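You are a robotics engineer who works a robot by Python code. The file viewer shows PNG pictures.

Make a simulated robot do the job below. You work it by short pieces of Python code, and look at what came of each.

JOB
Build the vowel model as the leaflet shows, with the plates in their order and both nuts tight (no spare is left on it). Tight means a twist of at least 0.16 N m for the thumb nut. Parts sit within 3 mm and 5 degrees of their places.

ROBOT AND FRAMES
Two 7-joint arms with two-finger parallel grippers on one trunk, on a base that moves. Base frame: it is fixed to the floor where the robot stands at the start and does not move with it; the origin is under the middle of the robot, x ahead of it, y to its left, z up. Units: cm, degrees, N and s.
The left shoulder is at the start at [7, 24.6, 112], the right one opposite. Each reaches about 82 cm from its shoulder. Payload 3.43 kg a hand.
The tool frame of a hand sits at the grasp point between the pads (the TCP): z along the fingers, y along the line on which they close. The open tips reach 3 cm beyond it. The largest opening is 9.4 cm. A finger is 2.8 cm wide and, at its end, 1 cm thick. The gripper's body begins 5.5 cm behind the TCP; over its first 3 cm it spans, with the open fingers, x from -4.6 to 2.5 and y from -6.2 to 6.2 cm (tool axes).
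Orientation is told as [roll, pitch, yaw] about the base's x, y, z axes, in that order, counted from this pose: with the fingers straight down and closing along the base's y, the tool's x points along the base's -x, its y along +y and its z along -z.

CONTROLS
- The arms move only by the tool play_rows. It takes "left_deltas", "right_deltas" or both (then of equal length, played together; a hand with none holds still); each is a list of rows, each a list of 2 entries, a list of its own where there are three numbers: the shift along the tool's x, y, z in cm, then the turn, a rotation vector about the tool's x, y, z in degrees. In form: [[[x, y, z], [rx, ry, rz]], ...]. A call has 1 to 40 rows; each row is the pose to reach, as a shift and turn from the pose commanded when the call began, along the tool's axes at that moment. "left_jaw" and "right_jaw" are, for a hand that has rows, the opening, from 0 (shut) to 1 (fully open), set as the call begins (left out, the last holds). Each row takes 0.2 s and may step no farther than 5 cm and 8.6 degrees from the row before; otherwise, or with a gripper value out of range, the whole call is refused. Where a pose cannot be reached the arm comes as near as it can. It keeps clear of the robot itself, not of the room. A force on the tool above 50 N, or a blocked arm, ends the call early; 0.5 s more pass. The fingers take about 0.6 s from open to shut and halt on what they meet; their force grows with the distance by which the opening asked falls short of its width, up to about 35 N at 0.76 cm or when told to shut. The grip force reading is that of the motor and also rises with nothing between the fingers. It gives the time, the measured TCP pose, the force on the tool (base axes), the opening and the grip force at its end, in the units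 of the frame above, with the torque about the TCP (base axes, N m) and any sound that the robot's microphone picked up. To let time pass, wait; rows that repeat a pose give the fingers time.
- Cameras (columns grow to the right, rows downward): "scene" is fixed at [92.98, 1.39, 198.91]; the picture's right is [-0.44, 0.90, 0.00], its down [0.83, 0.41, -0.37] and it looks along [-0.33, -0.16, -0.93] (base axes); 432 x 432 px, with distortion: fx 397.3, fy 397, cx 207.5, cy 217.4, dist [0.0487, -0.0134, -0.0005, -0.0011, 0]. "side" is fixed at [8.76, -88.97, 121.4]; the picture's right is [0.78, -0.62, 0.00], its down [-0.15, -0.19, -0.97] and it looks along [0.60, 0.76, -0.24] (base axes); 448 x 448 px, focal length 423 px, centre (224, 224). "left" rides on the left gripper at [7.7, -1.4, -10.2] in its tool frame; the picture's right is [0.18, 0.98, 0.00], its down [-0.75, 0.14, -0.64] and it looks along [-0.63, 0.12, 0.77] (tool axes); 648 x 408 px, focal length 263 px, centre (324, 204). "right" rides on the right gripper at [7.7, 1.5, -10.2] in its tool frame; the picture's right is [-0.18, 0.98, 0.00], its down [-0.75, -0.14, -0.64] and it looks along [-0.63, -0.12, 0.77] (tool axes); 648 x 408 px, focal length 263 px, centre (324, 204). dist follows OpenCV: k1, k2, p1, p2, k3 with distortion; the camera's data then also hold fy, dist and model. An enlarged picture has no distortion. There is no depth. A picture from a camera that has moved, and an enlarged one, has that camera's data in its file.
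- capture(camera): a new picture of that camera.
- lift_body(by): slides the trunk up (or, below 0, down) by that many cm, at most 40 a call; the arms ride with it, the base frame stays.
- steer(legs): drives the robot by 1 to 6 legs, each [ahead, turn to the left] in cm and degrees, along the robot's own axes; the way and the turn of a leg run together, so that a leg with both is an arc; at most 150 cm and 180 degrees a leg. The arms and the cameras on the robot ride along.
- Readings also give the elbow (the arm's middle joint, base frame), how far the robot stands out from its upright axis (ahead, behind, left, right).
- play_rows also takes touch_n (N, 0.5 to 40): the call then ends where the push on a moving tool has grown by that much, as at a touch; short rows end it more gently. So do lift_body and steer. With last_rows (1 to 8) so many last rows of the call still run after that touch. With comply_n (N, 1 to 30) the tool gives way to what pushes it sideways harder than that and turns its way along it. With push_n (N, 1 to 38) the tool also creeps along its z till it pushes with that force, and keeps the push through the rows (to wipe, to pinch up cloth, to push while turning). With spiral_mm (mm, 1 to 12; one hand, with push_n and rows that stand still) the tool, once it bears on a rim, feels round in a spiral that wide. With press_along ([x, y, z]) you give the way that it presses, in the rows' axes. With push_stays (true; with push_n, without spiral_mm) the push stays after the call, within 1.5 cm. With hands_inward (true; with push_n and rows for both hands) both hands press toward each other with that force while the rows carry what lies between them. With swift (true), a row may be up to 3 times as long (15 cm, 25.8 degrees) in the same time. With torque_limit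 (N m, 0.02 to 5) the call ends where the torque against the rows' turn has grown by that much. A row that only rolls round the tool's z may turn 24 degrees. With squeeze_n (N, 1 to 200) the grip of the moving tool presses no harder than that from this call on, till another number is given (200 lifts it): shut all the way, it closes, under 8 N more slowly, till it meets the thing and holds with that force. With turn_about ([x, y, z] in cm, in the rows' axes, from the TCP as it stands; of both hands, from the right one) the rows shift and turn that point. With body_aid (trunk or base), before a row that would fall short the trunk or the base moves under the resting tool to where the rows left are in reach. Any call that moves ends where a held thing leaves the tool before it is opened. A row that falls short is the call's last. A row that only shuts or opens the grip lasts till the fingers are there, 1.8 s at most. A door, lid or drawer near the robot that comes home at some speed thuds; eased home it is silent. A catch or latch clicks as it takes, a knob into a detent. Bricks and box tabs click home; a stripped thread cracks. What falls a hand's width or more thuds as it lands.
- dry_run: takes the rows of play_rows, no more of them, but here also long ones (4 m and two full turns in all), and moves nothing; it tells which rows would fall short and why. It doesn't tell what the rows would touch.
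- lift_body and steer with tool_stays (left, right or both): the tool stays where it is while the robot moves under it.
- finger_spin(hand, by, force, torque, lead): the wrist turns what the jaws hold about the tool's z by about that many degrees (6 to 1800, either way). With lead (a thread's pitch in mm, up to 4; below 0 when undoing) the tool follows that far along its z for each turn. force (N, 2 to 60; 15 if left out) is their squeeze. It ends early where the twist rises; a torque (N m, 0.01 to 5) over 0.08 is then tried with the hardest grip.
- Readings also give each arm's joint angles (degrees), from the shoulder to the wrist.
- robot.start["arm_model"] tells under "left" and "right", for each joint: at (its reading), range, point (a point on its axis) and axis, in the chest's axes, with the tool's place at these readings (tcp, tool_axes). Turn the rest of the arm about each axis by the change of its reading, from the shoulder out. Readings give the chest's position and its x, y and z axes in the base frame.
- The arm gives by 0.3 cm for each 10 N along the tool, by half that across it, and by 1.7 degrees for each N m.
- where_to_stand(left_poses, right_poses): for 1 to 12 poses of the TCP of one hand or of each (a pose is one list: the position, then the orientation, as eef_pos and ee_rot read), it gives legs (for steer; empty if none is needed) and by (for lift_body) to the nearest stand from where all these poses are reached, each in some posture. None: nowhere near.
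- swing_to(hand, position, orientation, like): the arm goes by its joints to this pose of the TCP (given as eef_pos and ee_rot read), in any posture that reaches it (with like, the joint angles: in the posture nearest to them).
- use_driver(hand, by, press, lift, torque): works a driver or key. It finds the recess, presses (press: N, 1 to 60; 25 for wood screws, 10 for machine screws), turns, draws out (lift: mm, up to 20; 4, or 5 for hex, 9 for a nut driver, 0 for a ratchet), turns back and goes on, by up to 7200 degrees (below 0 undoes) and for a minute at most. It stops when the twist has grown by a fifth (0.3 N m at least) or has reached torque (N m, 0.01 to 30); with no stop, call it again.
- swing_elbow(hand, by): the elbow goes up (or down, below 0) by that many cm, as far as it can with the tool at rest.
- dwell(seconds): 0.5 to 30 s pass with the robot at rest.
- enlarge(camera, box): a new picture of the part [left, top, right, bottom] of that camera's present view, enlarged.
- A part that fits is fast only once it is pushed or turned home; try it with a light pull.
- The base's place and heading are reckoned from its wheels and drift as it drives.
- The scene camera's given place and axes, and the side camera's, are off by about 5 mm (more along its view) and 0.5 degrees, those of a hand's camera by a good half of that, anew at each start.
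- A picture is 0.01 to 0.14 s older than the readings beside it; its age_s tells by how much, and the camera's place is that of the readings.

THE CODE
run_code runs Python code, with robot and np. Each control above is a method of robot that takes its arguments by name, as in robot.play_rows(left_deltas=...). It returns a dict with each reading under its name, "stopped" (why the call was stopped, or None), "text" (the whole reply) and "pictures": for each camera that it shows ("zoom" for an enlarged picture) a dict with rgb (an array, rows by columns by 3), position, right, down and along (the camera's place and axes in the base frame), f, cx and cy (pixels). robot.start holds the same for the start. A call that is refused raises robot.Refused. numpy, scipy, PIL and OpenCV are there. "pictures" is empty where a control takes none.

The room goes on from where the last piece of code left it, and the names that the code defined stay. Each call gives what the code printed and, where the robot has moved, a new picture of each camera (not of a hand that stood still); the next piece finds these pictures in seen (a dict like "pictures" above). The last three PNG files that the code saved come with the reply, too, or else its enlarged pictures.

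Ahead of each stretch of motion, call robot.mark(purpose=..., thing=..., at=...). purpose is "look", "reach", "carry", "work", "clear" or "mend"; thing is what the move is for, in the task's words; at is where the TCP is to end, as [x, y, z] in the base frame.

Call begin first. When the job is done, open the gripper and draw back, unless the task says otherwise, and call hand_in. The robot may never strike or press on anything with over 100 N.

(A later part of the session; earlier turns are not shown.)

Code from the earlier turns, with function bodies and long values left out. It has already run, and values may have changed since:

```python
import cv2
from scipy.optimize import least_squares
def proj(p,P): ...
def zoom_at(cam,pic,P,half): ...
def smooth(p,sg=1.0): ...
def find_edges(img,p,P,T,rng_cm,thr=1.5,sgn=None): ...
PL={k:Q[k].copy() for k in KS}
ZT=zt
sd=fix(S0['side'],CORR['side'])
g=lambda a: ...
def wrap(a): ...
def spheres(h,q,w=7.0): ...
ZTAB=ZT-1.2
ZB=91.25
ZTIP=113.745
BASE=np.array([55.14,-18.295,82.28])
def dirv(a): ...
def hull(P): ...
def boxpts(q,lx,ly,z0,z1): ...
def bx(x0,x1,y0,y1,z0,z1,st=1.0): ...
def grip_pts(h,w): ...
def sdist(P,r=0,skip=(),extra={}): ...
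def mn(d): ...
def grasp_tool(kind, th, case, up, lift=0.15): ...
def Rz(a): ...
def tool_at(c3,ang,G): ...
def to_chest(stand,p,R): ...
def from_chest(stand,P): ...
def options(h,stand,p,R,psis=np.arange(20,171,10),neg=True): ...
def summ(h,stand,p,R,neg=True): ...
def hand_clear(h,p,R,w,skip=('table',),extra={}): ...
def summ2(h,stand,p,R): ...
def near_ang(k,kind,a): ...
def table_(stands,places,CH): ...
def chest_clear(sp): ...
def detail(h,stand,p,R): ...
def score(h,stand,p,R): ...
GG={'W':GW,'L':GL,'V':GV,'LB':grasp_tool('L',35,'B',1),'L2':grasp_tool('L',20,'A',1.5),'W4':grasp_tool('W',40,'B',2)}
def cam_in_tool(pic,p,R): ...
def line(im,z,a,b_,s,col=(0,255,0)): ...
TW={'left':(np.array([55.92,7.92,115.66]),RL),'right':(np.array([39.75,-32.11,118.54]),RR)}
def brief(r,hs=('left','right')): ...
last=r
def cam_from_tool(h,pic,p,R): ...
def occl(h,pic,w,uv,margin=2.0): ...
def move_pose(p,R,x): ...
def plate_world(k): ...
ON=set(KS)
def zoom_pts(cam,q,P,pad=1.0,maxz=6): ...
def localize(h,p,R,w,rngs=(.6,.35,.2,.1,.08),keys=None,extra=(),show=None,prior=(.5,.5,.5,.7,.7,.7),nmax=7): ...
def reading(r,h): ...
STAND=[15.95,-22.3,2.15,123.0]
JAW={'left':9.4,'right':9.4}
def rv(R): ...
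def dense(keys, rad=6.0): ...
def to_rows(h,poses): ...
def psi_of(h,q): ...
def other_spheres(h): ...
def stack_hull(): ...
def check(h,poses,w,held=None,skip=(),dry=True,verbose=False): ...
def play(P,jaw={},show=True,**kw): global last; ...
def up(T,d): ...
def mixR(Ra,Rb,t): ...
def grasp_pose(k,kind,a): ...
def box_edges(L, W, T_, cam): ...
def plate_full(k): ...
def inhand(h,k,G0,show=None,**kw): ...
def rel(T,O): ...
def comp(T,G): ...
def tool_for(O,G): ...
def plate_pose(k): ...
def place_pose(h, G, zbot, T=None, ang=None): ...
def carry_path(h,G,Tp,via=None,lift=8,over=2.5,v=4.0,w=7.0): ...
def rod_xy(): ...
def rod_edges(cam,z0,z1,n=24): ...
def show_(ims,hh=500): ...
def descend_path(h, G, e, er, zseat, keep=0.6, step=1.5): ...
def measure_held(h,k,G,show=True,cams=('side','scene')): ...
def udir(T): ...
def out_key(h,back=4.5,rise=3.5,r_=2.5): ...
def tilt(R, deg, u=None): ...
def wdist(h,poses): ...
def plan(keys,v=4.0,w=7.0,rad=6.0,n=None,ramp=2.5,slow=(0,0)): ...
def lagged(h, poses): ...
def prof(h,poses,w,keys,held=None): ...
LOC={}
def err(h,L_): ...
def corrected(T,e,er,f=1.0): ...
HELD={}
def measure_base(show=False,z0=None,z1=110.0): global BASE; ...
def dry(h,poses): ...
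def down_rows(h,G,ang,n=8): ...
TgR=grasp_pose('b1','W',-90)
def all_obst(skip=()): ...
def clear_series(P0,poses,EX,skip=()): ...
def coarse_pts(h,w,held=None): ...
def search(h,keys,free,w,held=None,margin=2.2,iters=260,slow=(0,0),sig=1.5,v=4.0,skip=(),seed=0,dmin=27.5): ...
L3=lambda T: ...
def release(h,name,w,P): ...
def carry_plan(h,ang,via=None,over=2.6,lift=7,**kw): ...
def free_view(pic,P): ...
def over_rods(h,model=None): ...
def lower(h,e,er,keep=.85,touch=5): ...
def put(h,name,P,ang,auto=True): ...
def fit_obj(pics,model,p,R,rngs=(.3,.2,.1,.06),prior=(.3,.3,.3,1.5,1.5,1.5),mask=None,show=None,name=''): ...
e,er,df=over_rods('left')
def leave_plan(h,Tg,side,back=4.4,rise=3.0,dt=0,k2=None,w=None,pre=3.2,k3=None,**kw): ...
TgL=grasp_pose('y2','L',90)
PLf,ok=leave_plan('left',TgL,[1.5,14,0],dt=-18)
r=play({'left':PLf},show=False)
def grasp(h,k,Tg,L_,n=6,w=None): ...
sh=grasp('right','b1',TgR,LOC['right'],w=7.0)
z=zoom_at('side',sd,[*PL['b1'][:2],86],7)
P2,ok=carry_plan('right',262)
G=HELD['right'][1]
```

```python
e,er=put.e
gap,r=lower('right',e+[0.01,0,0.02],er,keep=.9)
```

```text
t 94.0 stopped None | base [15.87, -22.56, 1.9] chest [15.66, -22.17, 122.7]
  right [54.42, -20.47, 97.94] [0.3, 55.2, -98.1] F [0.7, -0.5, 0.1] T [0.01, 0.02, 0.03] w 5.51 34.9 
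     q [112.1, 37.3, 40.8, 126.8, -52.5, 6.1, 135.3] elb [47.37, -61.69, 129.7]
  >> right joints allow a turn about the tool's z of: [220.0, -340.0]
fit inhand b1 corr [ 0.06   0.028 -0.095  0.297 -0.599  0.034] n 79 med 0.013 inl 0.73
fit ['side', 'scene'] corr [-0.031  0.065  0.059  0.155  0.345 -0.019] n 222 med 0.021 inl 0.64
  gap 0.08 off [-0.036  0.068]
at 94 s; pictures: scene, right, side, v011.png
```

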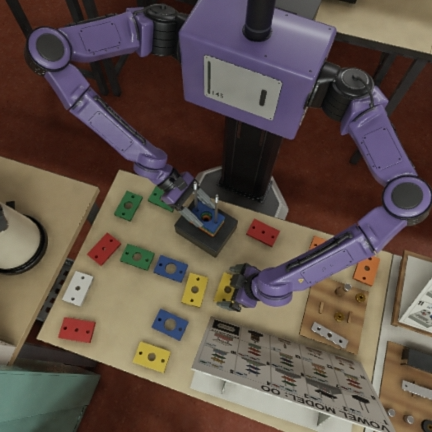

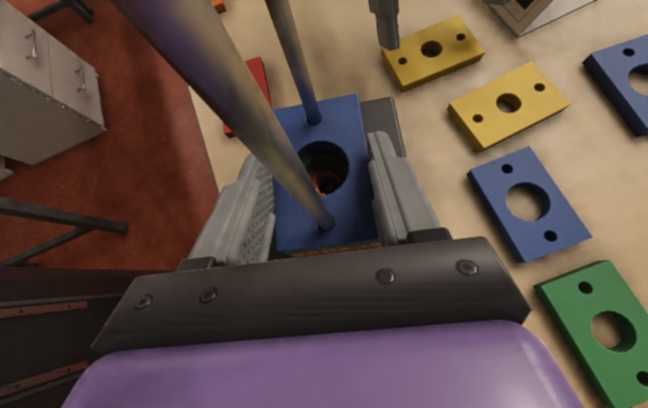

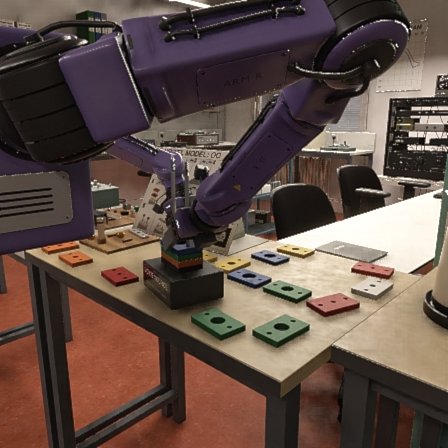

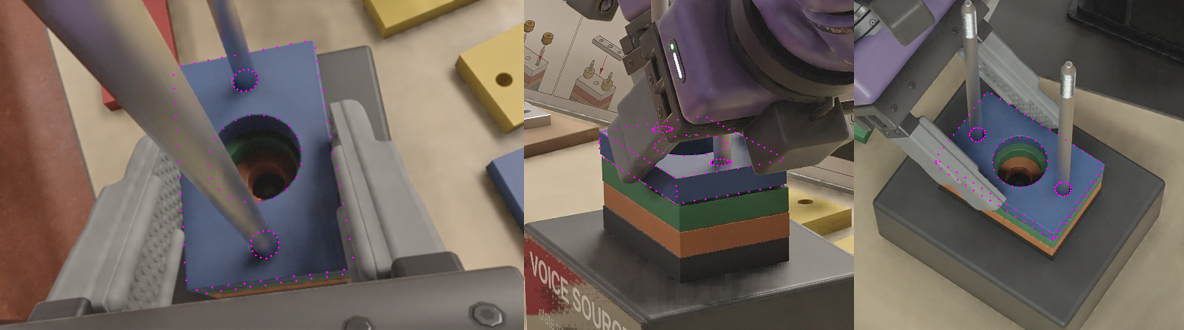

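```python
NST=4
TgR=grasp_pose('b2','W',-90)
PRt,ok=leave_plan('right',TgR,[11,-1,-.5],back=7,rise=2.2,w=7.2,k3=(*up(TgR,[0,-1,7]),3))
assert ok
release('right','blue plate',7.2,PRt)
robot.mark(purpose='reach',thing='blue plate',at=L3(TgR))
r=play({'right':PRt},show=False);brief(r,['right'])
LOC['right']=localize('right',*TW['right'],JAW['right'],prior=(.5,.5,.5,.1,.1,.2))
print(hand_clear('right',*TgR,7.2,extra={k:hull(boxpts(PL[k],8.8,5.6,ZTAB,ZT)) for k in ON if k!='b2'}))
sh=grasp('right','b2',TgR,LOC['right'])
Bm,shb=measure_base();print(Bm)
P2,ok=carry_plan('right',262);show_(sh+shb,300)
```

```text
search pen 0.67 rows 14 wd 32..53
   stack [0.5, 0.5, 0.6, 0.8, 2.1, 3.5, 5.1, 4.4, 3.4, 2.4, 3.6, 5.4, 7.2, 8.1]
   rodR [1.0, 1.2, 1.8, 2.7, 2.6, 2.4, 1.9, 2.0, 3.1, 4.9, 6.6, 8.2, 9.8, 10.7]
check right 14 rows; hand (0.48, 'stack', 0) held None arm (8.54, 'base', 11, 110) other 13.1 psi 121 -> 110 [ 84  31  64  74  -5 -50  95]
t 97.8 stopped None | base [15.87, -22.56, 1.9] chest [15.56, -22.31, 123.07]
  right [70.83, -24.48, 91.19] [0.1, 55.4, -84.1] F [-0.1, 0.3, -0.4] T [0.01, -0.01, 0.0] w 7.22 0.0 
     q [77.8, 33.2, 72.9, 73.7, -14.5, -51.9, 101.1] elb [48.94, -59.34, 116.68]
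  >> right joints allow a turn about the tool's z of: [100.0, -300.0]
loc right ['b2', 'y1', 'b3', 'g1', 'r3', 'y2'] corr [ 0.157 -0.063  0.091  0.277 -0.063 -0.085] n 414 med 0.007 inl 0.93
(1.43, 'g3')
grip 5.52 35.0 [0.3, 1.0, -0.5]
fit inhand b2 corr [-0.053 -0.013  0.06  -0.175 -0.323 -0.042] n 104 med 0.007 inl 0.91
  in hand [-0.29  -0.013  2.978]
fit base corr [-0.001  0.004  0.     0.     0.     0.07 ] n 190 med 0.014 inl 0.91
[ 55.139 -18.291  82.35 ]
search pen 1.02 rows 13 wd 31..55
   rodR [11.7, 11.7, 11.5, 10.9, 9.9, 8.8, 7.6, 6.3, 4.7, 3.2, 2.5, 1.9, 1.2]
   rodL [11.7, 11.7, 11.6, 11.0, 10.2, 9.2, 8.2, 7.0, 5.4, 3.3, 2.4, 1.9, 1.2]
check right 13 rows; hand (1.88, 'p_g3', 0) held (1.01, 'rodR', 12) arm (8.37, 'base', 0, 100) other 15.0 psi 102 -> 110 [127  52  64 131 -47 -29 169]
at 101 s; pictures: scene, right, side, v012.png
```

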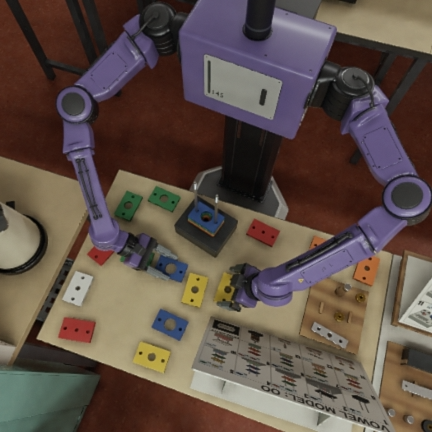

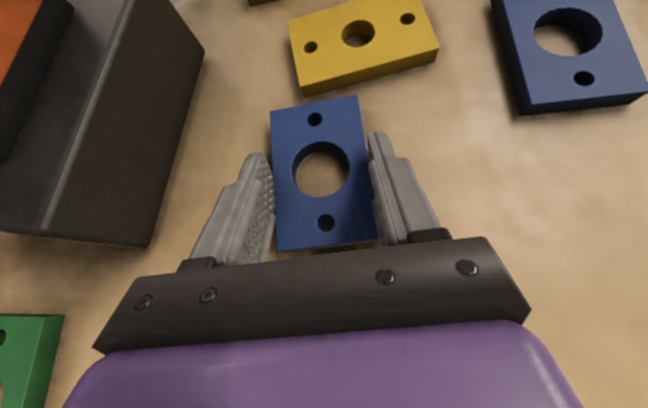

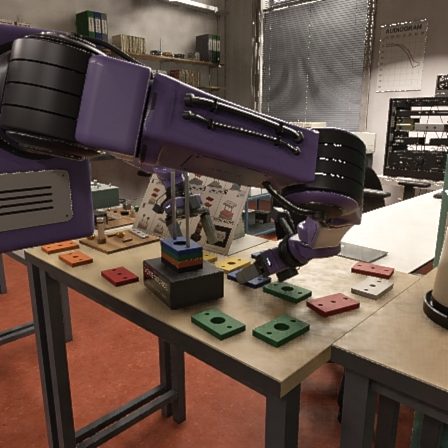

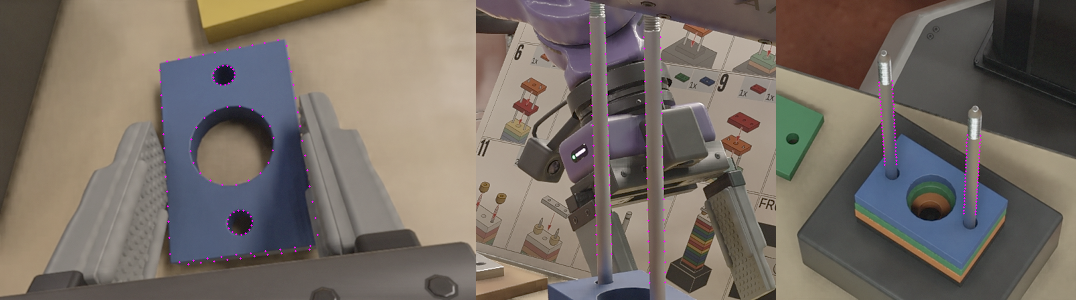

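```python
assert ok
put('right','blue plate',P2,262);
```

```text
carried None [140.5, 47.0, 51.4, 131.1, -26.2, -22.8, 149.2] 5.52
fit inhand b2 corr [-0.013 -0.007  0.027  0.448 -0.182  0.378] n 104 med 0.010 inl 0.87
loc right ['r3', 'b3', 'y3', 'o2', 'y1', 'o3', 'y2', 'rod0', 'rod1'] corr [ 0.254 -0.068  0.153  0.083  0.122  0.184] n 624 med 0.009 inl 0.90
fit ['side', 'scene'] corr [-0.001 -0.01   0.003 -0.15   0.709  0.021] n 242 med 0.021 inl 0.58
  e [ 0.242 -0.07   0.157] [0.009 0.477 0.195] diff 0.01
t 112.0 stopped None | base [15.87, -22.56, 1.9] chest [15.71, -22.15, 122.66]
  right [54.37, -20.72, 99.35] [1.5, 55.5, -96.8] F [0.0, 2.1, -1.0] T [0.01, 0.01, 0.0] w 5.52 35.1 
     q [113.9, 39.0, 41.6, 128.2, -42.5, 4.3, 126.4] elb [46.55, -62.36, 130.29]
  >> right joints allow a turn about the tool's z of: [190.0, -340.0]
fit inhand b2 corr [ 0.11   0.012 -0.159 -0.335 -1.215 -0.257] n 89 med 0.011 inl 0.76
fit ['side', 'scene'] corr [-0.02  -0.053  0.124 -0.05   0.076 -0.168] n 213 med 0.022 inl 0.64
  gap 0.14 off [-0.029 -0.051]
at 112 s; pictures: scene, right, side, v013.png, v014.png
```

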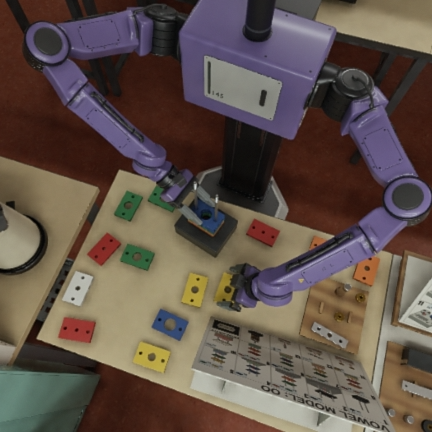

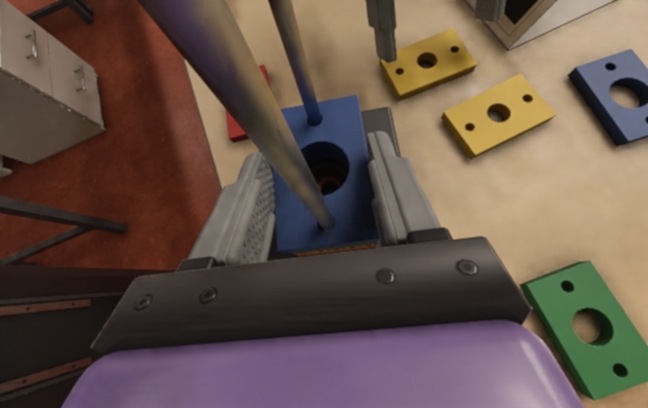

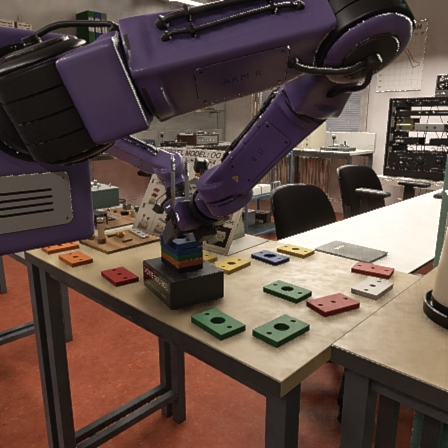

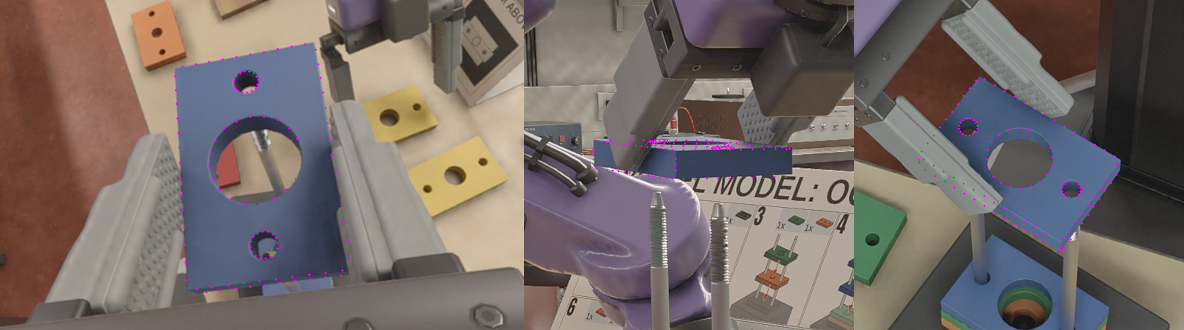

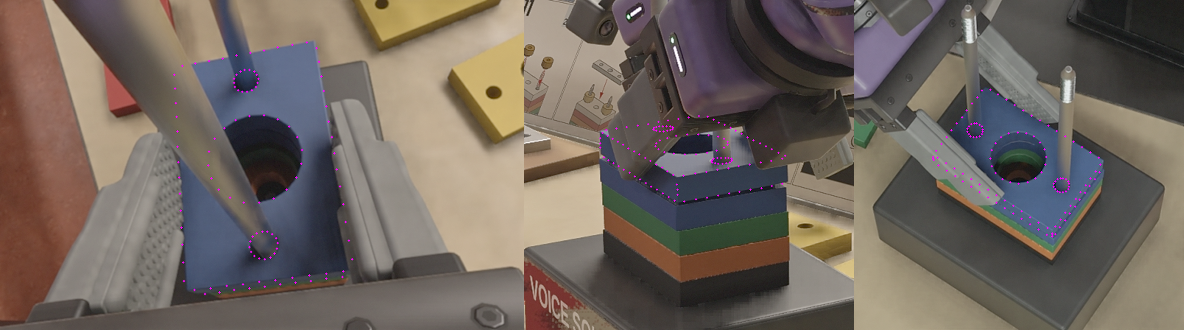

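```python
NST=5
TgR=grasp_pose('g1','W',-90);T0=TW['right'];k1=out_key('right',6,1.2,2)
PRt=search('right',[T0,k1,(*up(TgR,[0,0,9]),4),up(TgR,3.2)],[1,2],7.2,slow=(5,0))
check('right',PRt,7.2,skip=('table',),dry=False);assert dry('right',PRt+[TgR])
release('right','blue plate',7.2,PRt)
robot.mark(purpose='reach',thing='green plate',at=L3(TgR))
r=play({'right':PRt},show=False);brief(r,['right'])
def base_edges():
    P=[];T=[];lx,ly=14.9,11.8
    return P,T
LOC['right']=localize('right',*TW['right'],JAW['right'],prior=(.5,.5,.5,.1,.1,.2))
print(hand_clear('right',*TgR,7.2,extra={k:hull(boxpts(PL[k],8.8,5.6,ZTAB,ZT)) for k in ON if k!='g1'}))
sh=grasp('right','g1',TgR,LOC['right'])
Bm,shb=measure_base();print(Bm)
P2,ok=carry_plan('right',262);show_(sh+shb,300)
```

```text
search pen 0.55 rows 11 wd 30..35
   stack [0.5, 0.5, 0.6, 1.4, 2.9, 2.2, 2.7, 4.6, 7.6, 9.8, 10.5]
   rodR [1.3, 1.4, 1.7, 2.5, 3.1, 3.2, 4.1, 6.5, 9.2, 11.2, 11.8]
check right 11 rows; hand (0.53, 'stack', 0) held None arm (9.43, 'rodR', 0, 120) other 13.5 psi 120 -> 110 [ 98  74  42 123 -26 -32  90]
t 115.3 stopped None | base [15.87, -22.56, 1.9] chest [15.66, -22.18, 122.48]
  right [51.5, -37.17, 91.35] [0.1, 55.4, -89.7] F [-0.8, 0.1, 0.3] T [0.01, -0.01, -0.01] w 7.26 0.0 
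     q [97.4, 75.4, 43.2, 123.0, -26.3, -33.0, 90.8] elb [33.96, -73.68, 121.82]
  >> right joints allow a turn about the tool's z of: [150.0, -280.0]
loc right ['g1', 'g3'] corr [ 0.173 -0.038  0.243  0.561  0.145  0.133] n 141 med 0.010 inl 0.94
(1.43, 'g2')
grip 5.53 34.7 [-0.8, -0.1, 1.1]
fit inhand g1 corr [ 0.021 -0.015 -0.047 -0.034 -0.012  0.164] n 103 med 0.009 inl 0.87
  in hand [-0.215 -0.015  2.871]
fit base corr [ 0.008  0.011  0.     0.    -0.     0.122] n 191 med 0.015 inl 0.88
[ 55.148 -18.284  82.402]
search pen 0.17 rows 14 wd 28..37
   rodR [8.5, 8.5, 8.3, 7.9, 7.2, 6.5, 5.6, 4.7, 3.4, 1.7, 1.6, 2.9, 2.0, 1.2]
   rodL [14.8, 14.8, 14.7, 14.3, 13.6, 12.8, 12.0, 11.0, 9.8, 7.9, 5.6, 3.4, 1.9, 1.2]
check right 14 rows; hand (1.74, 'p_g2', 0) held (1.01, 'rodR', 13) arm (9.72, 'table', 0, 110) other 19.9 psi 112 -> 130 [150  40  42 131   0 -19 125]
at 118 s; pictures: scene, right, side, v015.png
```

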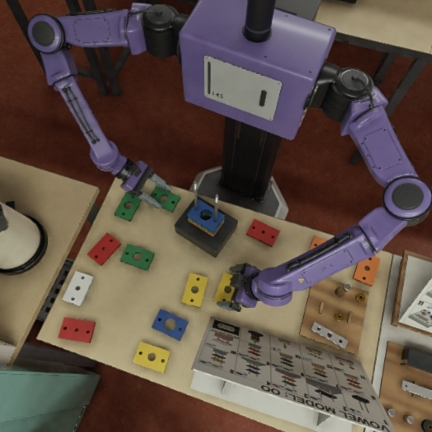

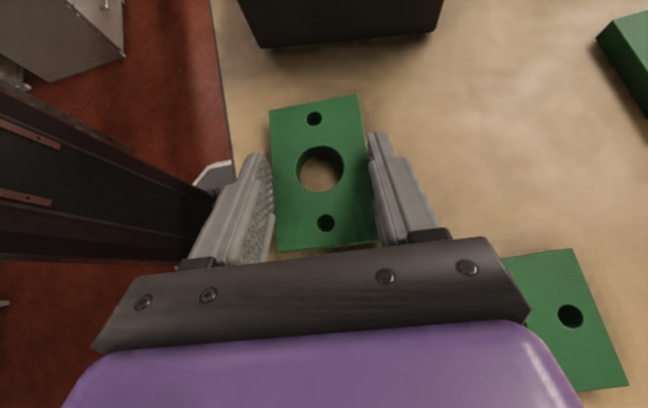

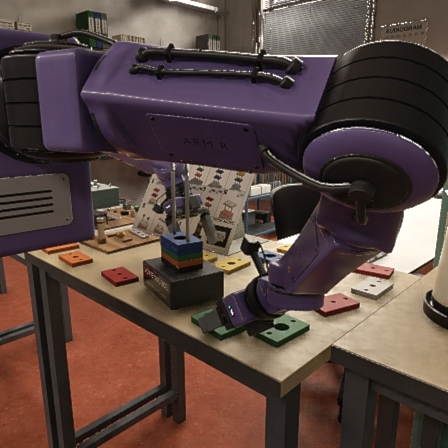

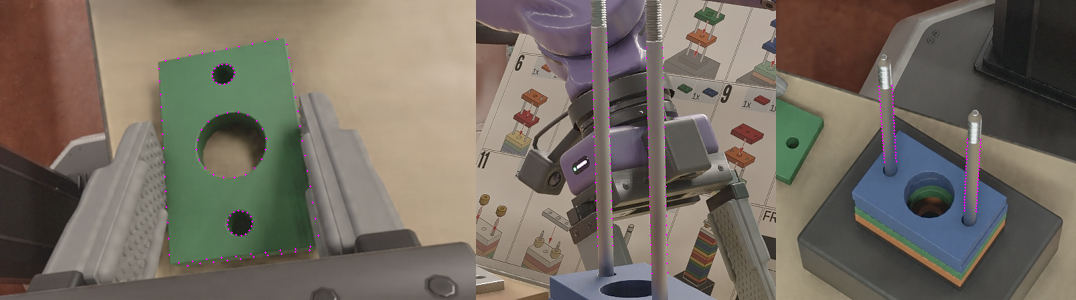

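```python
T0=TW['right'];Tp=place_pose('right',HELD['right'][1],ZTIP+1,ang=262)
P2,ok=carry_plan('right',262,via=(np.array([52,-36,Tp[0][2]+4]),mixR(T0[1],Tp[1],.65),9),margin=3.0)
assert ok
put('right','green plate',P2,262);
```

```text
search pen 0.20 rows 14 wd 28..37
   rodR [8.5, 8.5, 8.4, 8.1, 7.7, 7.2, 6.7, 6.0, 4.6, 2.5, 2.1, 2.8, 1.9, 1.2]
   rodL [14.8, 14.8, 14.8, 14.5, 14.0, 13.5, 13.0, 12.3, 11.0, 8.6, 5.8, 3.4, 1.9, 1.2]
check right 14 rows; hand (1.75, 'p_g2', 0) held (1.01, 'rodR', 13) arm (9.73, 'table', 0, 110) other 19.9 psi 112 -> 130 [150  40  42 131   0 -19 125]
carried None [137.6, 48.1, 54.1, 131.1, -32.8, -23.9, 154.9] 5.53
fit inhand g1 corr [-0.016 -0.01   0.028  0.254  0.122  0.218] n 104 med 0.009 inl 0.86
loc right ['r3', 'b3', 'y3', 'o2', 'y1', 'o3', 'y2', 'rod0', 'rod1'] corr [ 0.165 -0.078  0.195  0.165  0.047  0.248] n 607 med 0.009 inl 0.90
fit ['side', 'scene'] corr [ 0.009 -0.02   0.008 -0.412  0.805  0.143] n 237 med 0.021 inl 0.62
  e [ 0.158 -0.081  0.205] [-0.04   0.45   0.319] diff 0.02
t 129.8 stopped None | base [15.87, -22.56, 1.9] chest [15.68, -22.23, 122.84]
  right [54.49, -20.48, 100.34] [1.2, 54.9, -97.2] F [-0.6, 0.1, 0.0] T [-0.03, 0.01, 0.01] w 5.53 35.0 
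     q [116.4, 38.1, 41.4, 128.4, -44.3, 3.3, 131.2] elb [46.5, -62.07, 131.51]
  >> right joints allow a turn about the tool's z of: [190.0, -350.0]
fit inhand g1 corr [ 0.064  0.017 -0.074 -0.118 -0.878 -0.143] n 92 med 0.012 inl 0.79
fit ['side', 'scene'] corr [ 0.032  0.073 -0.11   0.047  0.572  0.074] n 221 med 0.025 inl 0.57
  gap -0.10 off [0.026 0.076]
at 130 s; pictures: scene, right, side, v016.png, v017.png
```

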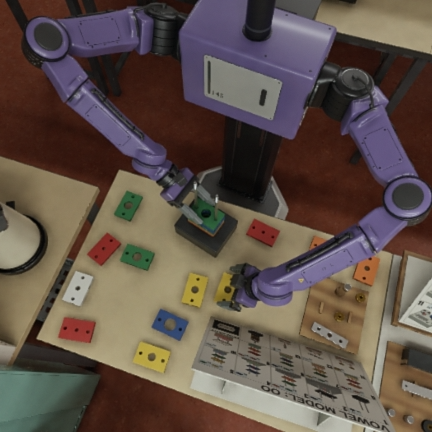

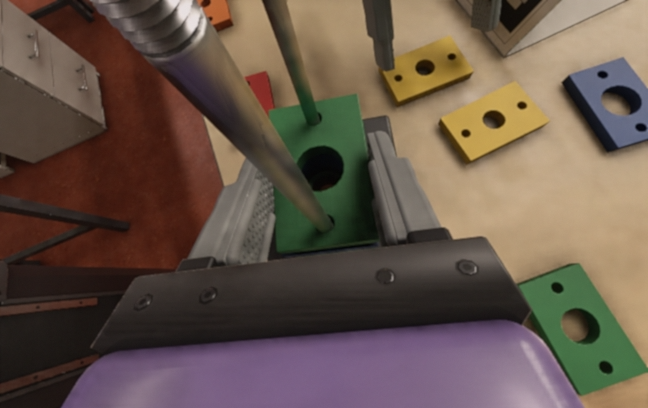

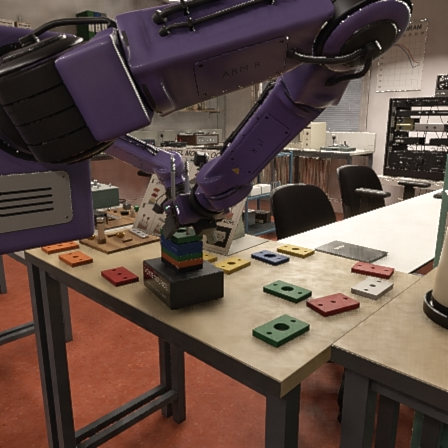

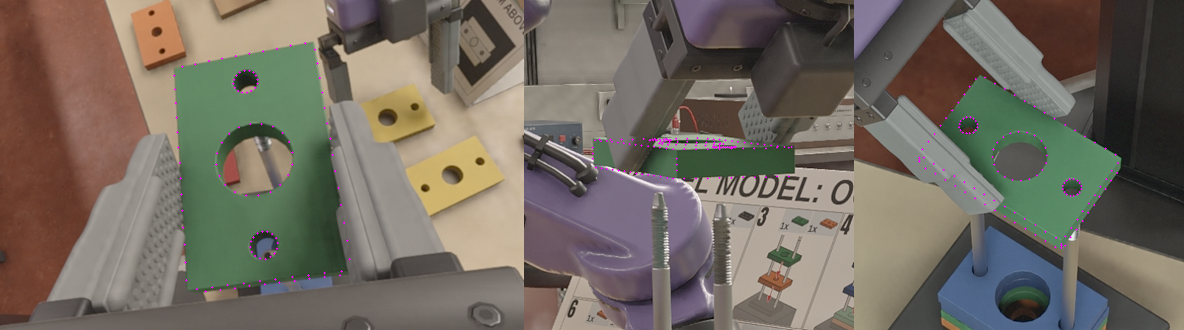

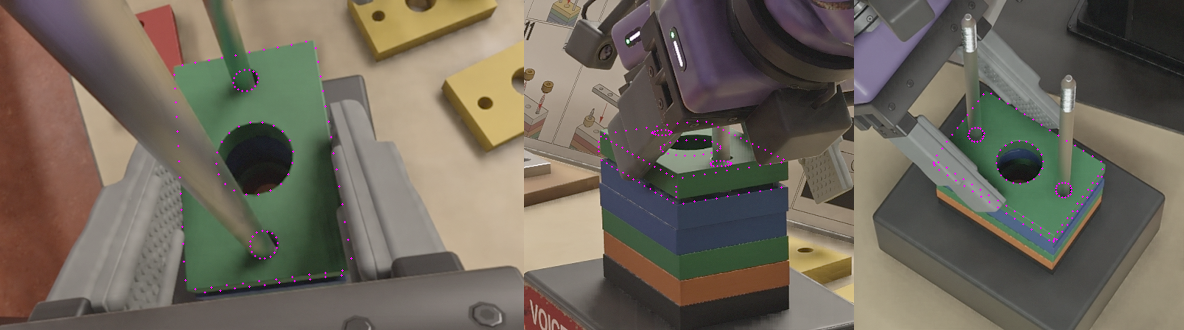

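```python
NST=6
def rod_clear(h,Gt,ang,n,w):
    Fg,Bd=grip_pts(h,w)
    return [round(min(min(sdist(P@R.T+p)[k] for k in('rodR','rodL')) for p,R in[tool_at([*BASE[:2],z_],ang,Gt) for z_ in np.arange(ZB+1.2*(n-1),116,.7)]),2) for P in(Fg,Bd)]
GG['W45']=grasp_tool('W',45,'B',1.7,lift=.2);print(rod_clear('right',GG['W45'],BASE[2]+180,8,5.6))
TgR=grasp_pose('r1','W45',180);detail('right',STAND,*TgR)
print([(int(a[0]),np.round(a[1]).astype(int)) for a in options('right',STAND,*TgR,np.arange(90,151,20),neg=False) if a[1][5]>0 and a[1][0]>0])
T0=TW['right'];k1=out_key('right',7,1.5,2)
PRt,ok=leave_plan('right',TgR,[7,-9,0],back=7,rise=1.5,w=7.2)
print(ok,hand_clear('right',*TgR,7.2,extra={k:hull(boxpts(PL[k],8.8,5.6,ZTAB,ZT)) for k in ON if k!='r1'}))
Tp=tool_at([*BASE[:2],ZTIP+1],BASE[2]+180,GG['W45'])
print(dry('right',[PRt[i] for i in range(1,len(PRt),2)]+[TgR,up(TgR,7),(np.array([62,-33,120.]),mixR(TgR[1],Tp[1],.65)),Tp,up(Tp,-7),up(Tp,-15)]))
```

```text
[2.4, 1.4]
    50 [  19   39  137  109 -153  -86  -91] (7.63, 'base') 10
    70 [  39   49  113  109 -146  -84  -76] (8.43, 'base') 18
    90 [  65   51   82  109 -140  -79  -62] (8.53, 'base') 24
    110 [  89   45   54  109 -136  -73  -49] (8.53, 'base') 28
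    130 [ 105   32   34  109 -134  -65  -35] (8.53, 'base') 30
    150 [ 113   17   20  109 -135  -56  -21] (8.53, 'base') 29
    170 [ 118    0   10  109 -138  -47   -5] (8.53, 'base') 23
[(90, array([ 65,  51,  82, 109,  -6,  79,  73])), (110, array([ 89,  45,  54, 109,   3,  73,  91])), (130, array([105,  32,  34, 109,  10,  65, 110])), (150, array([113,  17,  20, 109,  16,  56, 129]))]
search pen 0.37 rows 21 wd 28..40
   stack [0.6, 0.6, 0.6, 1.0, 2.4, 4.0, 5.6, 4.7, 4.6, 5.3, 7.4, 8.7, 9.5, 10.0, 10.4, 11.1, 11.3, 11.6, 11.7, 11.6, 11.5]
   rodR [1.1, 1.2, 1.7, 2.9, 3.0, 2.8, 2.1, 2.2, 3.9, 6.7, 9.6, 12.0, 13.9, 15.1, 16.0, 16.5, 16.0, 15.6, 15.6, 15.7, 16.0]
check right 21 rows; hand (0.59, 'stack', 0) held None arm (8.92, 'rodR', 0, 120) other 13.8 psi 121 -> 110 [ 95  47  54 113   6  74  88]
True (0.59, 'g3')
True
at 130 s; pictures: scene, side
```

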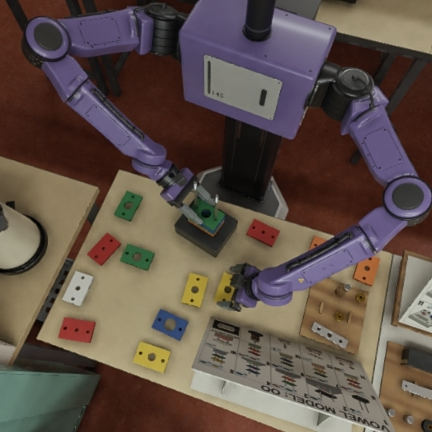

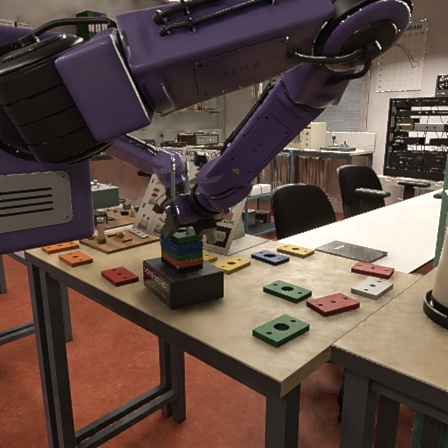

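```python
release('right','green plate',6.8,PRt)
robot.mark(purpose='reach',thing='red plate',at=L3(TgR))
r=play({'right':PRt},show=False);brief(r,['right'])
robot.mark(purpose='reach',thing='yellow plate',at=L3(TgL))
LOC['left']=localize('left',*TW['left'],9.4)
sh=grasp('left','y2',TgL,LOC['left'])
Bm,shb=measure_base();print(Bm)
P2,ok=carry_plan('left',172,margin=3.0);show_(sh+shb,260)
```

```text
t 135.1 stopped None | base [15.87, -22.56, 1.9] chest [15.67, -22.22, 122.88]
  right [71.1, -42.42, 91.56] [-0.2, 45.1, 168.2] F [0.4, -0.4, 1.1] T [-0.04, 0.0, 0.0] w 6.82 0.0 
     q [123.1, 7.4, 13.4, 113.3, 20.5, 47.9, 140.8] elb [49.21, -48.68, 136.29]
  >> right joints allow a turn about the tool's z of: [140.0, -70.0]
loc left ['y2', 'y1', 'y3', 'g3'] corr [ 0.104  0.198  0.087  0.147  0.13  -0.147] n 312 med 0.007 inl 0.94
grip 8.75 35.1 [0.5, 0.3, -0.1]
fit inhand y2 corr [-0.083 -0.013 -0.056 -0.098 -0.492  0.036] n 106 med 0.009 inl 0.94
  in hand [ 0.124 -0.013  2.478]
fit base corr [ 0.014  0.016 -0.    -0.     0.     0.036] n 189 med 0.017 inl 0.87
[ 55.154 -18.279  82.316]
search pen 0.26 rows 16 wd 32..49
   rodR [16.5, 16.5, 16.3, 15.6, 14.5, 13.4, 12.3, 11.2, 9.9, 8.9, 7.5, 6.0, 4.5, 3.3, 2.0, 1.2]
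   rodL [11.2, 11.2, 11.0, 10.3, 9.3, 8.2, 7.1, 6.1, 4.8, 3.7, 3.1, 2.8, 3.2, 3.3, 2.0, 1.2]
check left 16 rows; hand (1.55, 'rodR', 15) held (1.01, 'rodR', 15) arm (6.62, 'easel', 6, 110) other 10.6 psi 110 -> 130 [142  30  71 130 -57 -80 109]
at 139 s; pictures: scene, right, left, side, v018.png
```

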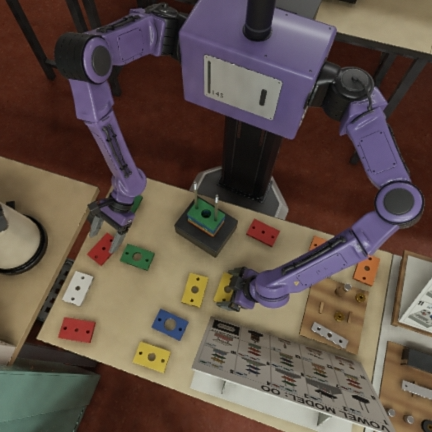

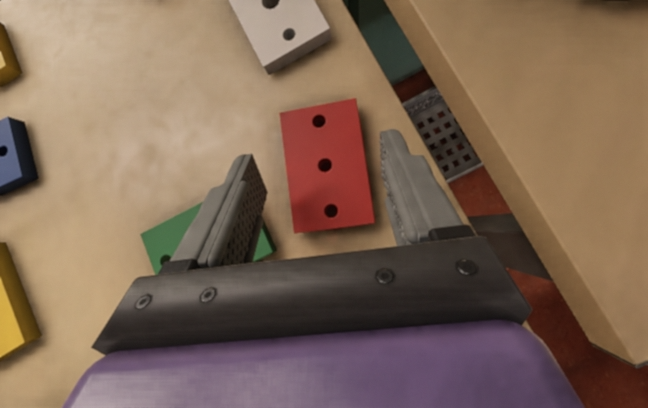

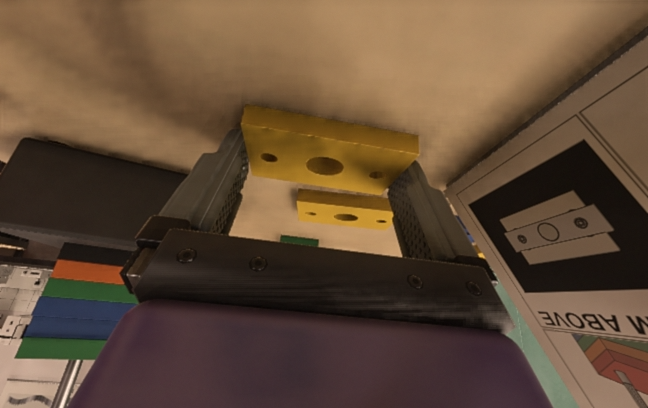

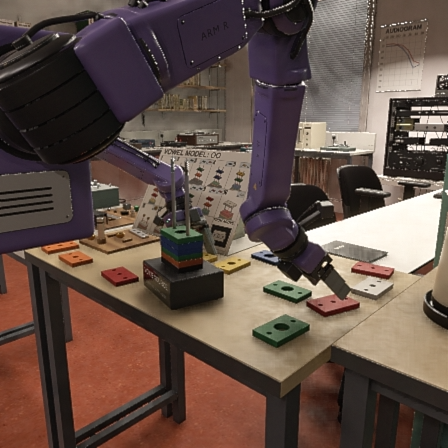

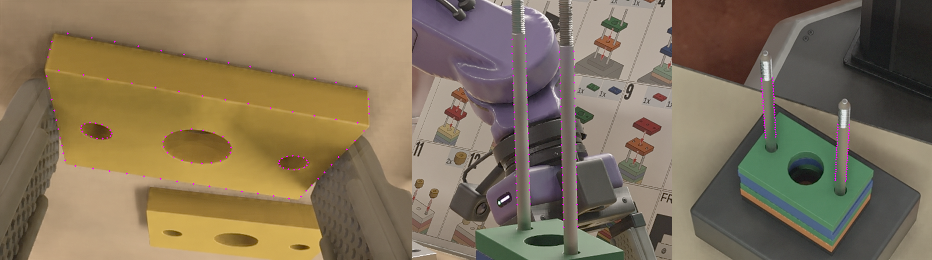

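```python
BASE=np.array([55.148,-18.286,82.32]);assert ok
_show=show_
def show_(ims,hh=500): _show(ims,min(hh,260)) if SMALL else _show(ims,hh)
SMALL=True
put('left','yellow plate',P2,172);
```

```text
carried None [154.2, 24.6, 61.6, 129.3, -52.3, -67.1, 101.7] 8.75
fit inhand y2 corr [-0.035  0.007  0.006  0.081  0.703 -0.033] n 107 med 0.010 inl 0.99
loc left ['y1', 'g3', 'r1', 'b3', 'w', 'y3', 'r2', 'rod0', 'rod1'] corr [-0.013  0.118 -0.094 -0.053  0.337  0.188] n 573 med 0.007 inl 0.87
fit ['side', 'scene'] corr [-0.018 -0.008  0.06   0.223 -0.164  0.14 ] n 215 med 0.015 inl 0.85
  e [-0.035  0.116 -0.071] [0.059 0.255 0.258] diff 0.06
t 149.7 stopped None | base [15.87, -22.56, 1.9] chest [15.65, -22.18, 122.85]
  left [53.69, -18.33, 102.07] [0.0, -30.3, -8.2] F [0.4, 0.6, -0.1] T [-0.03, 0.01, -0.02] w 8.75 35.6 
     q [139.0, 8.5, 48.3, 134.0, -93.8, -52.7, 131.3] elb [42.16, 5.36, 143.21]
  >> left joints allow a turn about the tool's z of: [310.0, -40.0]
fit inhand y2 corr [-0.003 -0.007  0.007 -0.097 -0.04  -0.003] n 103 med 0.009 inl 0.91
fit ['side', 'scene'] corr [ 0.019  0.059  0.084  0.024  0.041 -0.282] n 213 med 0.015 inl 0.73
  gap 0.11 off [0.021 0.053]
at 150 s; pictures: scene, left, side, v019.png, v020.png
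```

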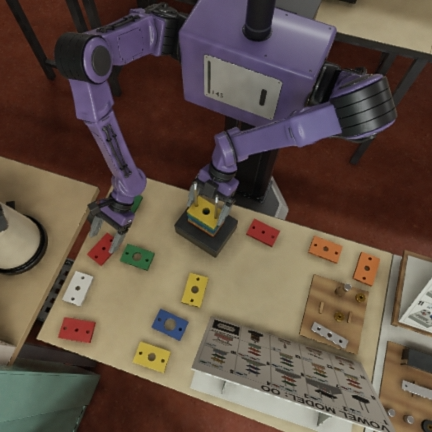

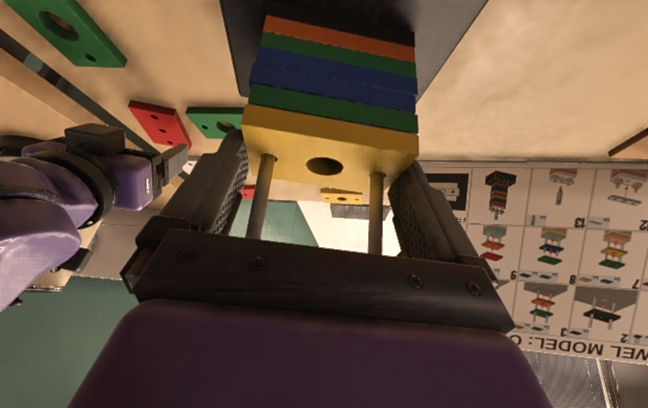

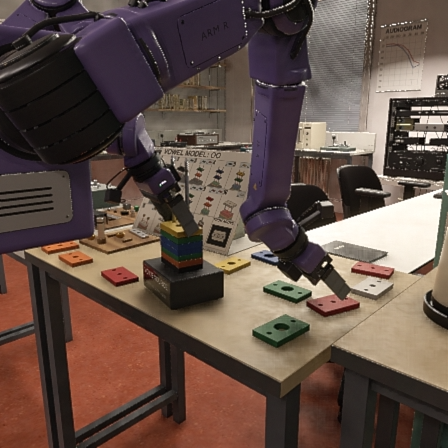

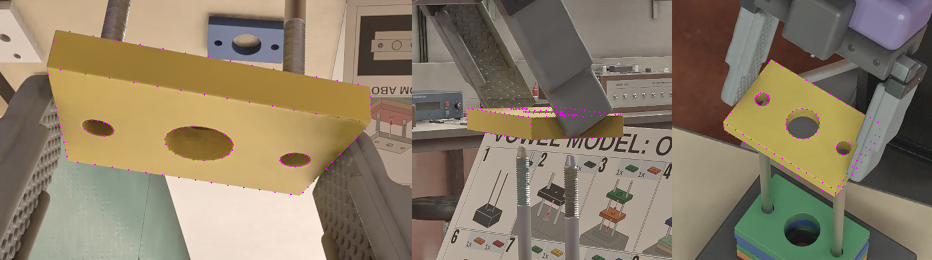

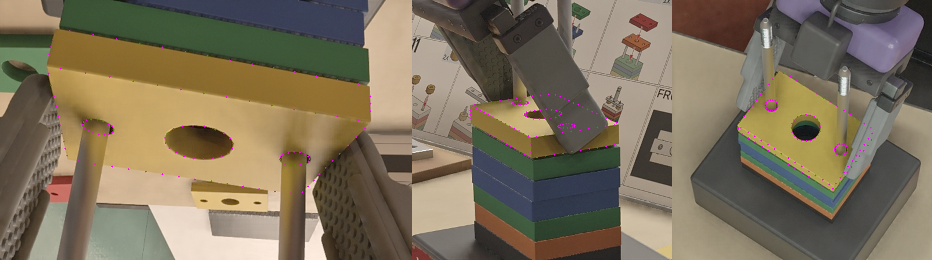

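```python
NST=7
GG['WA']=grasp_tool('W',45,'A',2.6,lift=.2);GG['LB']=grasp_tool('L',30,'B',1.0,lift=.2)
print(rod_clear('left',GG['WA'],BASE[2],9,5.6),rod_clear('left',GG['LB'],BASE[2]+90,9,8.8))
for kind,a,ang,w in(('WA',180,BASE[2],6.8),('LB',-90,BASE[2]+90,9.4)):
    Tg=grasp_pose('o3',kind,a);print(kind,hand_clear('left',*Tg,w,extra={k:hull(boxpts(PL[k],8.8,5.6,ZTAB,ZT)) for k in ON if k!='o3'}),wdist('left',[Tg,up(Tg,8)]))
    for T in(Tg,tool_at([*BASE[:2],114.7],ang,GG[kind]),tool_at([*BASE[:2],100.9],ang,GG[kind])):
        print('   ',[(int(a[0]),*[int(b_) for b_ in a[1][[0,4,5,6]]],round(float(a[2][0]))) for a in options('left',STAND,*T,np.arange(90,151,30),neg=False) if a[1][0]>0])
```

```text
[2.4, 1.0] [0.8, 1.47]
WA (1.7, 'easel') [34 30]
    [(120, 76, 43, 3, -158, 8), (120, 76, -134, -3, 23, 8), (150, 30, -83, 26, -25, 8), (150, 30, 109, -26, 168, 8)]
    [(90, 100, 109, 73, 117, 5), (90, 100, -29, -73, -21, 5), (120, 143, 146, 56, 98, 8), (120, 143, -3, -56, -51, 8), (150, 162, 36, -57, -83, 15)]
    [(90, 83, 99, 60, 114, 5), (90, 83, -47, -60, -33, 5), (120, 125, 142, 39, 94, 9), (120, 125, -17, -39, -64, 9), (150, 142, -162, 39, 50, 10), (150, 142, 38, -39, -109, 10)]
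LB (0.83, 'tray') [34 30]
    [(90, 126, 2, 107, 89, 7), (90, 126, -109, -107, -22, 9), (150, 143, 42, 59, 142, 7), (150, 143, -105, -59, -5, 8)]
    [(90, 97, 33, 126, 41, 12), (90, 97, -57, -126, -48, 9), (120, 130, 67, 90, 61, 12), (120, 130, -59, -90, -64, 9), (150, 160, 97, 60, 65, 12), (150, 160, -50, -60, -82, 7)]
    [(90, 88, 21, 108, 58, 8), (90, 88, -88, -108, -51, 8), (120, 120, 47, 78, 82, 8), (120, 120, -87, -78, -52, 8), (150, 145, 67, 48, 100, 8), (150, 145, -86, -48, -54, 8)]
at 150 s; pictures: none, as the robot has not moved
```

```python
TgL=grasp_pose('o3','LB',-90);T0=TW['left']
k1=out_key('left',4.0,2.0,1.5)
k2=(np.array([53,-2,100.]),tilt(mixR(T0[1],TgL[1],.15),-22),5)
PLf=search('left',[T0,(k1[0],tilt(k1[1],-5),1.5),k2,(np.array([49,16,97.]),mixR(T0[1],TgL[1],.8),6),(*up(TgL,7.5),3),up(TgL,3.2)],[1,2,3],9.4,slow=(7,0),iters=500)
check('left',PLf,9.4,skip=('table',),dry=False);ok=dry('left',PLf+[TgL]);print(ok,[L3(a) for a in PLf[::2]]);print(wdist('left',PLf))
```

```text
search pen 0.29 rows 22 wd 28..32
   stack [0.1, 0.1, 0.2, 0.9, 2.0, 3.3, 3.8, 2.7, 2.3, 2.4, 4.1, 7.0, 9.5, 9.0, 9.0, 9.0, 9.0, 9.0, 9.0, 9.0, 9.0, 9.0]
   rodR [1.1, 1.1, 1.1, 1.2, 2.0, 3.2, 4.4, 5.2, 7.1, 9.9, 13.2, 16.2, 18.7, 21.0, 23.1, 25.3, 27.8, 30.5, 33.4, 36.4, 38.9, 39.7]
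   rodL [1.0, 1.0, 1.1, 1.1, 1.6, 2.7, 2.8, 2.8, 3.3, 5.6, 8.0, 10.7, 12.9, 14.9, 17.1, 19.3, 21.8, 24.5, 27.4, 30.4, 33.0, 33.7]
check left 22 rows; hand (0.14, 'stack', 0) held None arm (np.float64(5.89), 'chest', 5, 150) other 9.4 psi 145 -> 150 [ 153   48  -22  130 -101  -59  -10]
True [[53.9, -18.2, 102.1], [52.1, -17.8, 103.9], [49.7, -17.2, 106.5], [49.6, -12.6, 106.1], [51.3, -5.7, 103.2], [51.3, 0.7, 100.4], [50.2, 6.0, 98.0], [49.1, 11.3, 95.7], [47.8, 17.2, 94.3], [46.1, 24.4, 95.2], [45.3, 27.9, 92.1]]
[30 30 29 29 28 28 28 28 28 29 29 29 29 29 29 30 30 30 30 31 32 32]
at 150 s; pictures: scene, side
```

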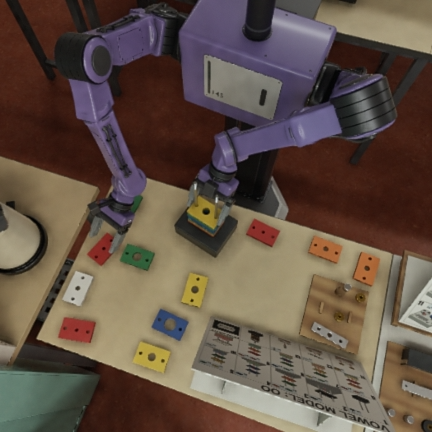

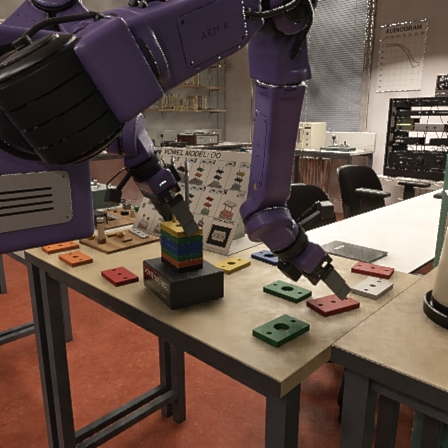

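```python
def minclear(h,P,w,held=None):
    C=clear_series(np.vstack(grip_pts(h,w)+((held,) if held is not None else())),lagged(h,P),all_obst())
    d={k:round(float(v.min()),1) for k,v in C.items() if v.min()<4};print(d);return d
d=minclear('left',PLf,9.4);assert d.get('mic',9)>2 and d.get('easel',9)>2
release('left','yellow plate',9.4,PLf)
robot.mark(purpose='reach',thing='orange plate',at=L3(TgL))
r=play({'left':PLf},show=False);brief(r,['left'])
robot.mark(purpose='reach',thing='red plate',at=L3(TgR))
LOC['right']=localize('right',*TW['right'],JAW['right'],prior=(.5,.5,.5,.1,.1,.2))
sh=grasp('right','r1',TgR,LOC['right'])
Bm,shb=measure_base();print(Bm)
P2,ok=carry_plan('right',262,margin=3.0);show_(sh+shb,260)
```

```text
{'table': 3.6, 'tray': 2.7, 'stack': 0.1, 'p_o3': 2.4, 'rodR': 1.1, 'rodL': 1.0, 'mic': 2.2, 'nut1': 2.8}
t 155.3 stopped None | base [15.87, -22.56, 1.9] chest [15.56, -22.3, 122.61]
  left [45.03, 27.85, 91.77] [-0.1, 30.1, -88.0] F [-0.7, 1.2, 0.0] T [0.01, -0.02, 0.0] w 9.39 0.0 
     q [156.9, 53.6, -23.3, 130.3, -100.3, -65.0, -11.3] elb [29.91, 26.95, 136.5]
  >> left joints allow a turn about the tool's z of: [230.0, -180.0]
loc right ['r1', 'w'] corr [ 0.011 -0.11   0.193  0.815  0.174  0.069] n 150 med 0.009 inl 0.93
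grip 5.47 35.2 [-0.2, -0.7, -0.8]
fit inhand r1 corr [ 0.058 -0.015 -0.03  -0.86  -0.778 -0.059] n 92 med 0.008 inl 0.90
  in hand [ 0.567 -0.015  3.465]
fit base corr [-0.     0.001 -0.     0.     0.     0.024] n 188 med 0.012 inl 0.85
[ 55.148 -18.285  82.344]
search pen 0.00 rows 18 wd 32..41
   rodR [16.0, 16.0, 15.8, 15.3, 14.8, 14.5, 14.4, 14.1, 13.4, 12.8, 11.4, 9.7, 7.8, 5.8, 4.1, 3.3, 2.0, 1.2]
   rodL [21.3, 21.3, 21.2, 20.9, 20.6, 20.5, 20.3, 19.6, 18.9, 17.6, 15.9, 14.0, 11.2, 8.2, 5.2, 3.3, 2.0, 1.2]
check right 18 rows; hand (1.17, 'p_g3', 0) held (1.01, 'rodL', 17) arm (8.14, 'base', 0, 160) other 32.0 psi 162 -> 140 [157  32  39 128   6 -28 130]
at 158 s; pictures: scene, right, left, side, v021.png
```

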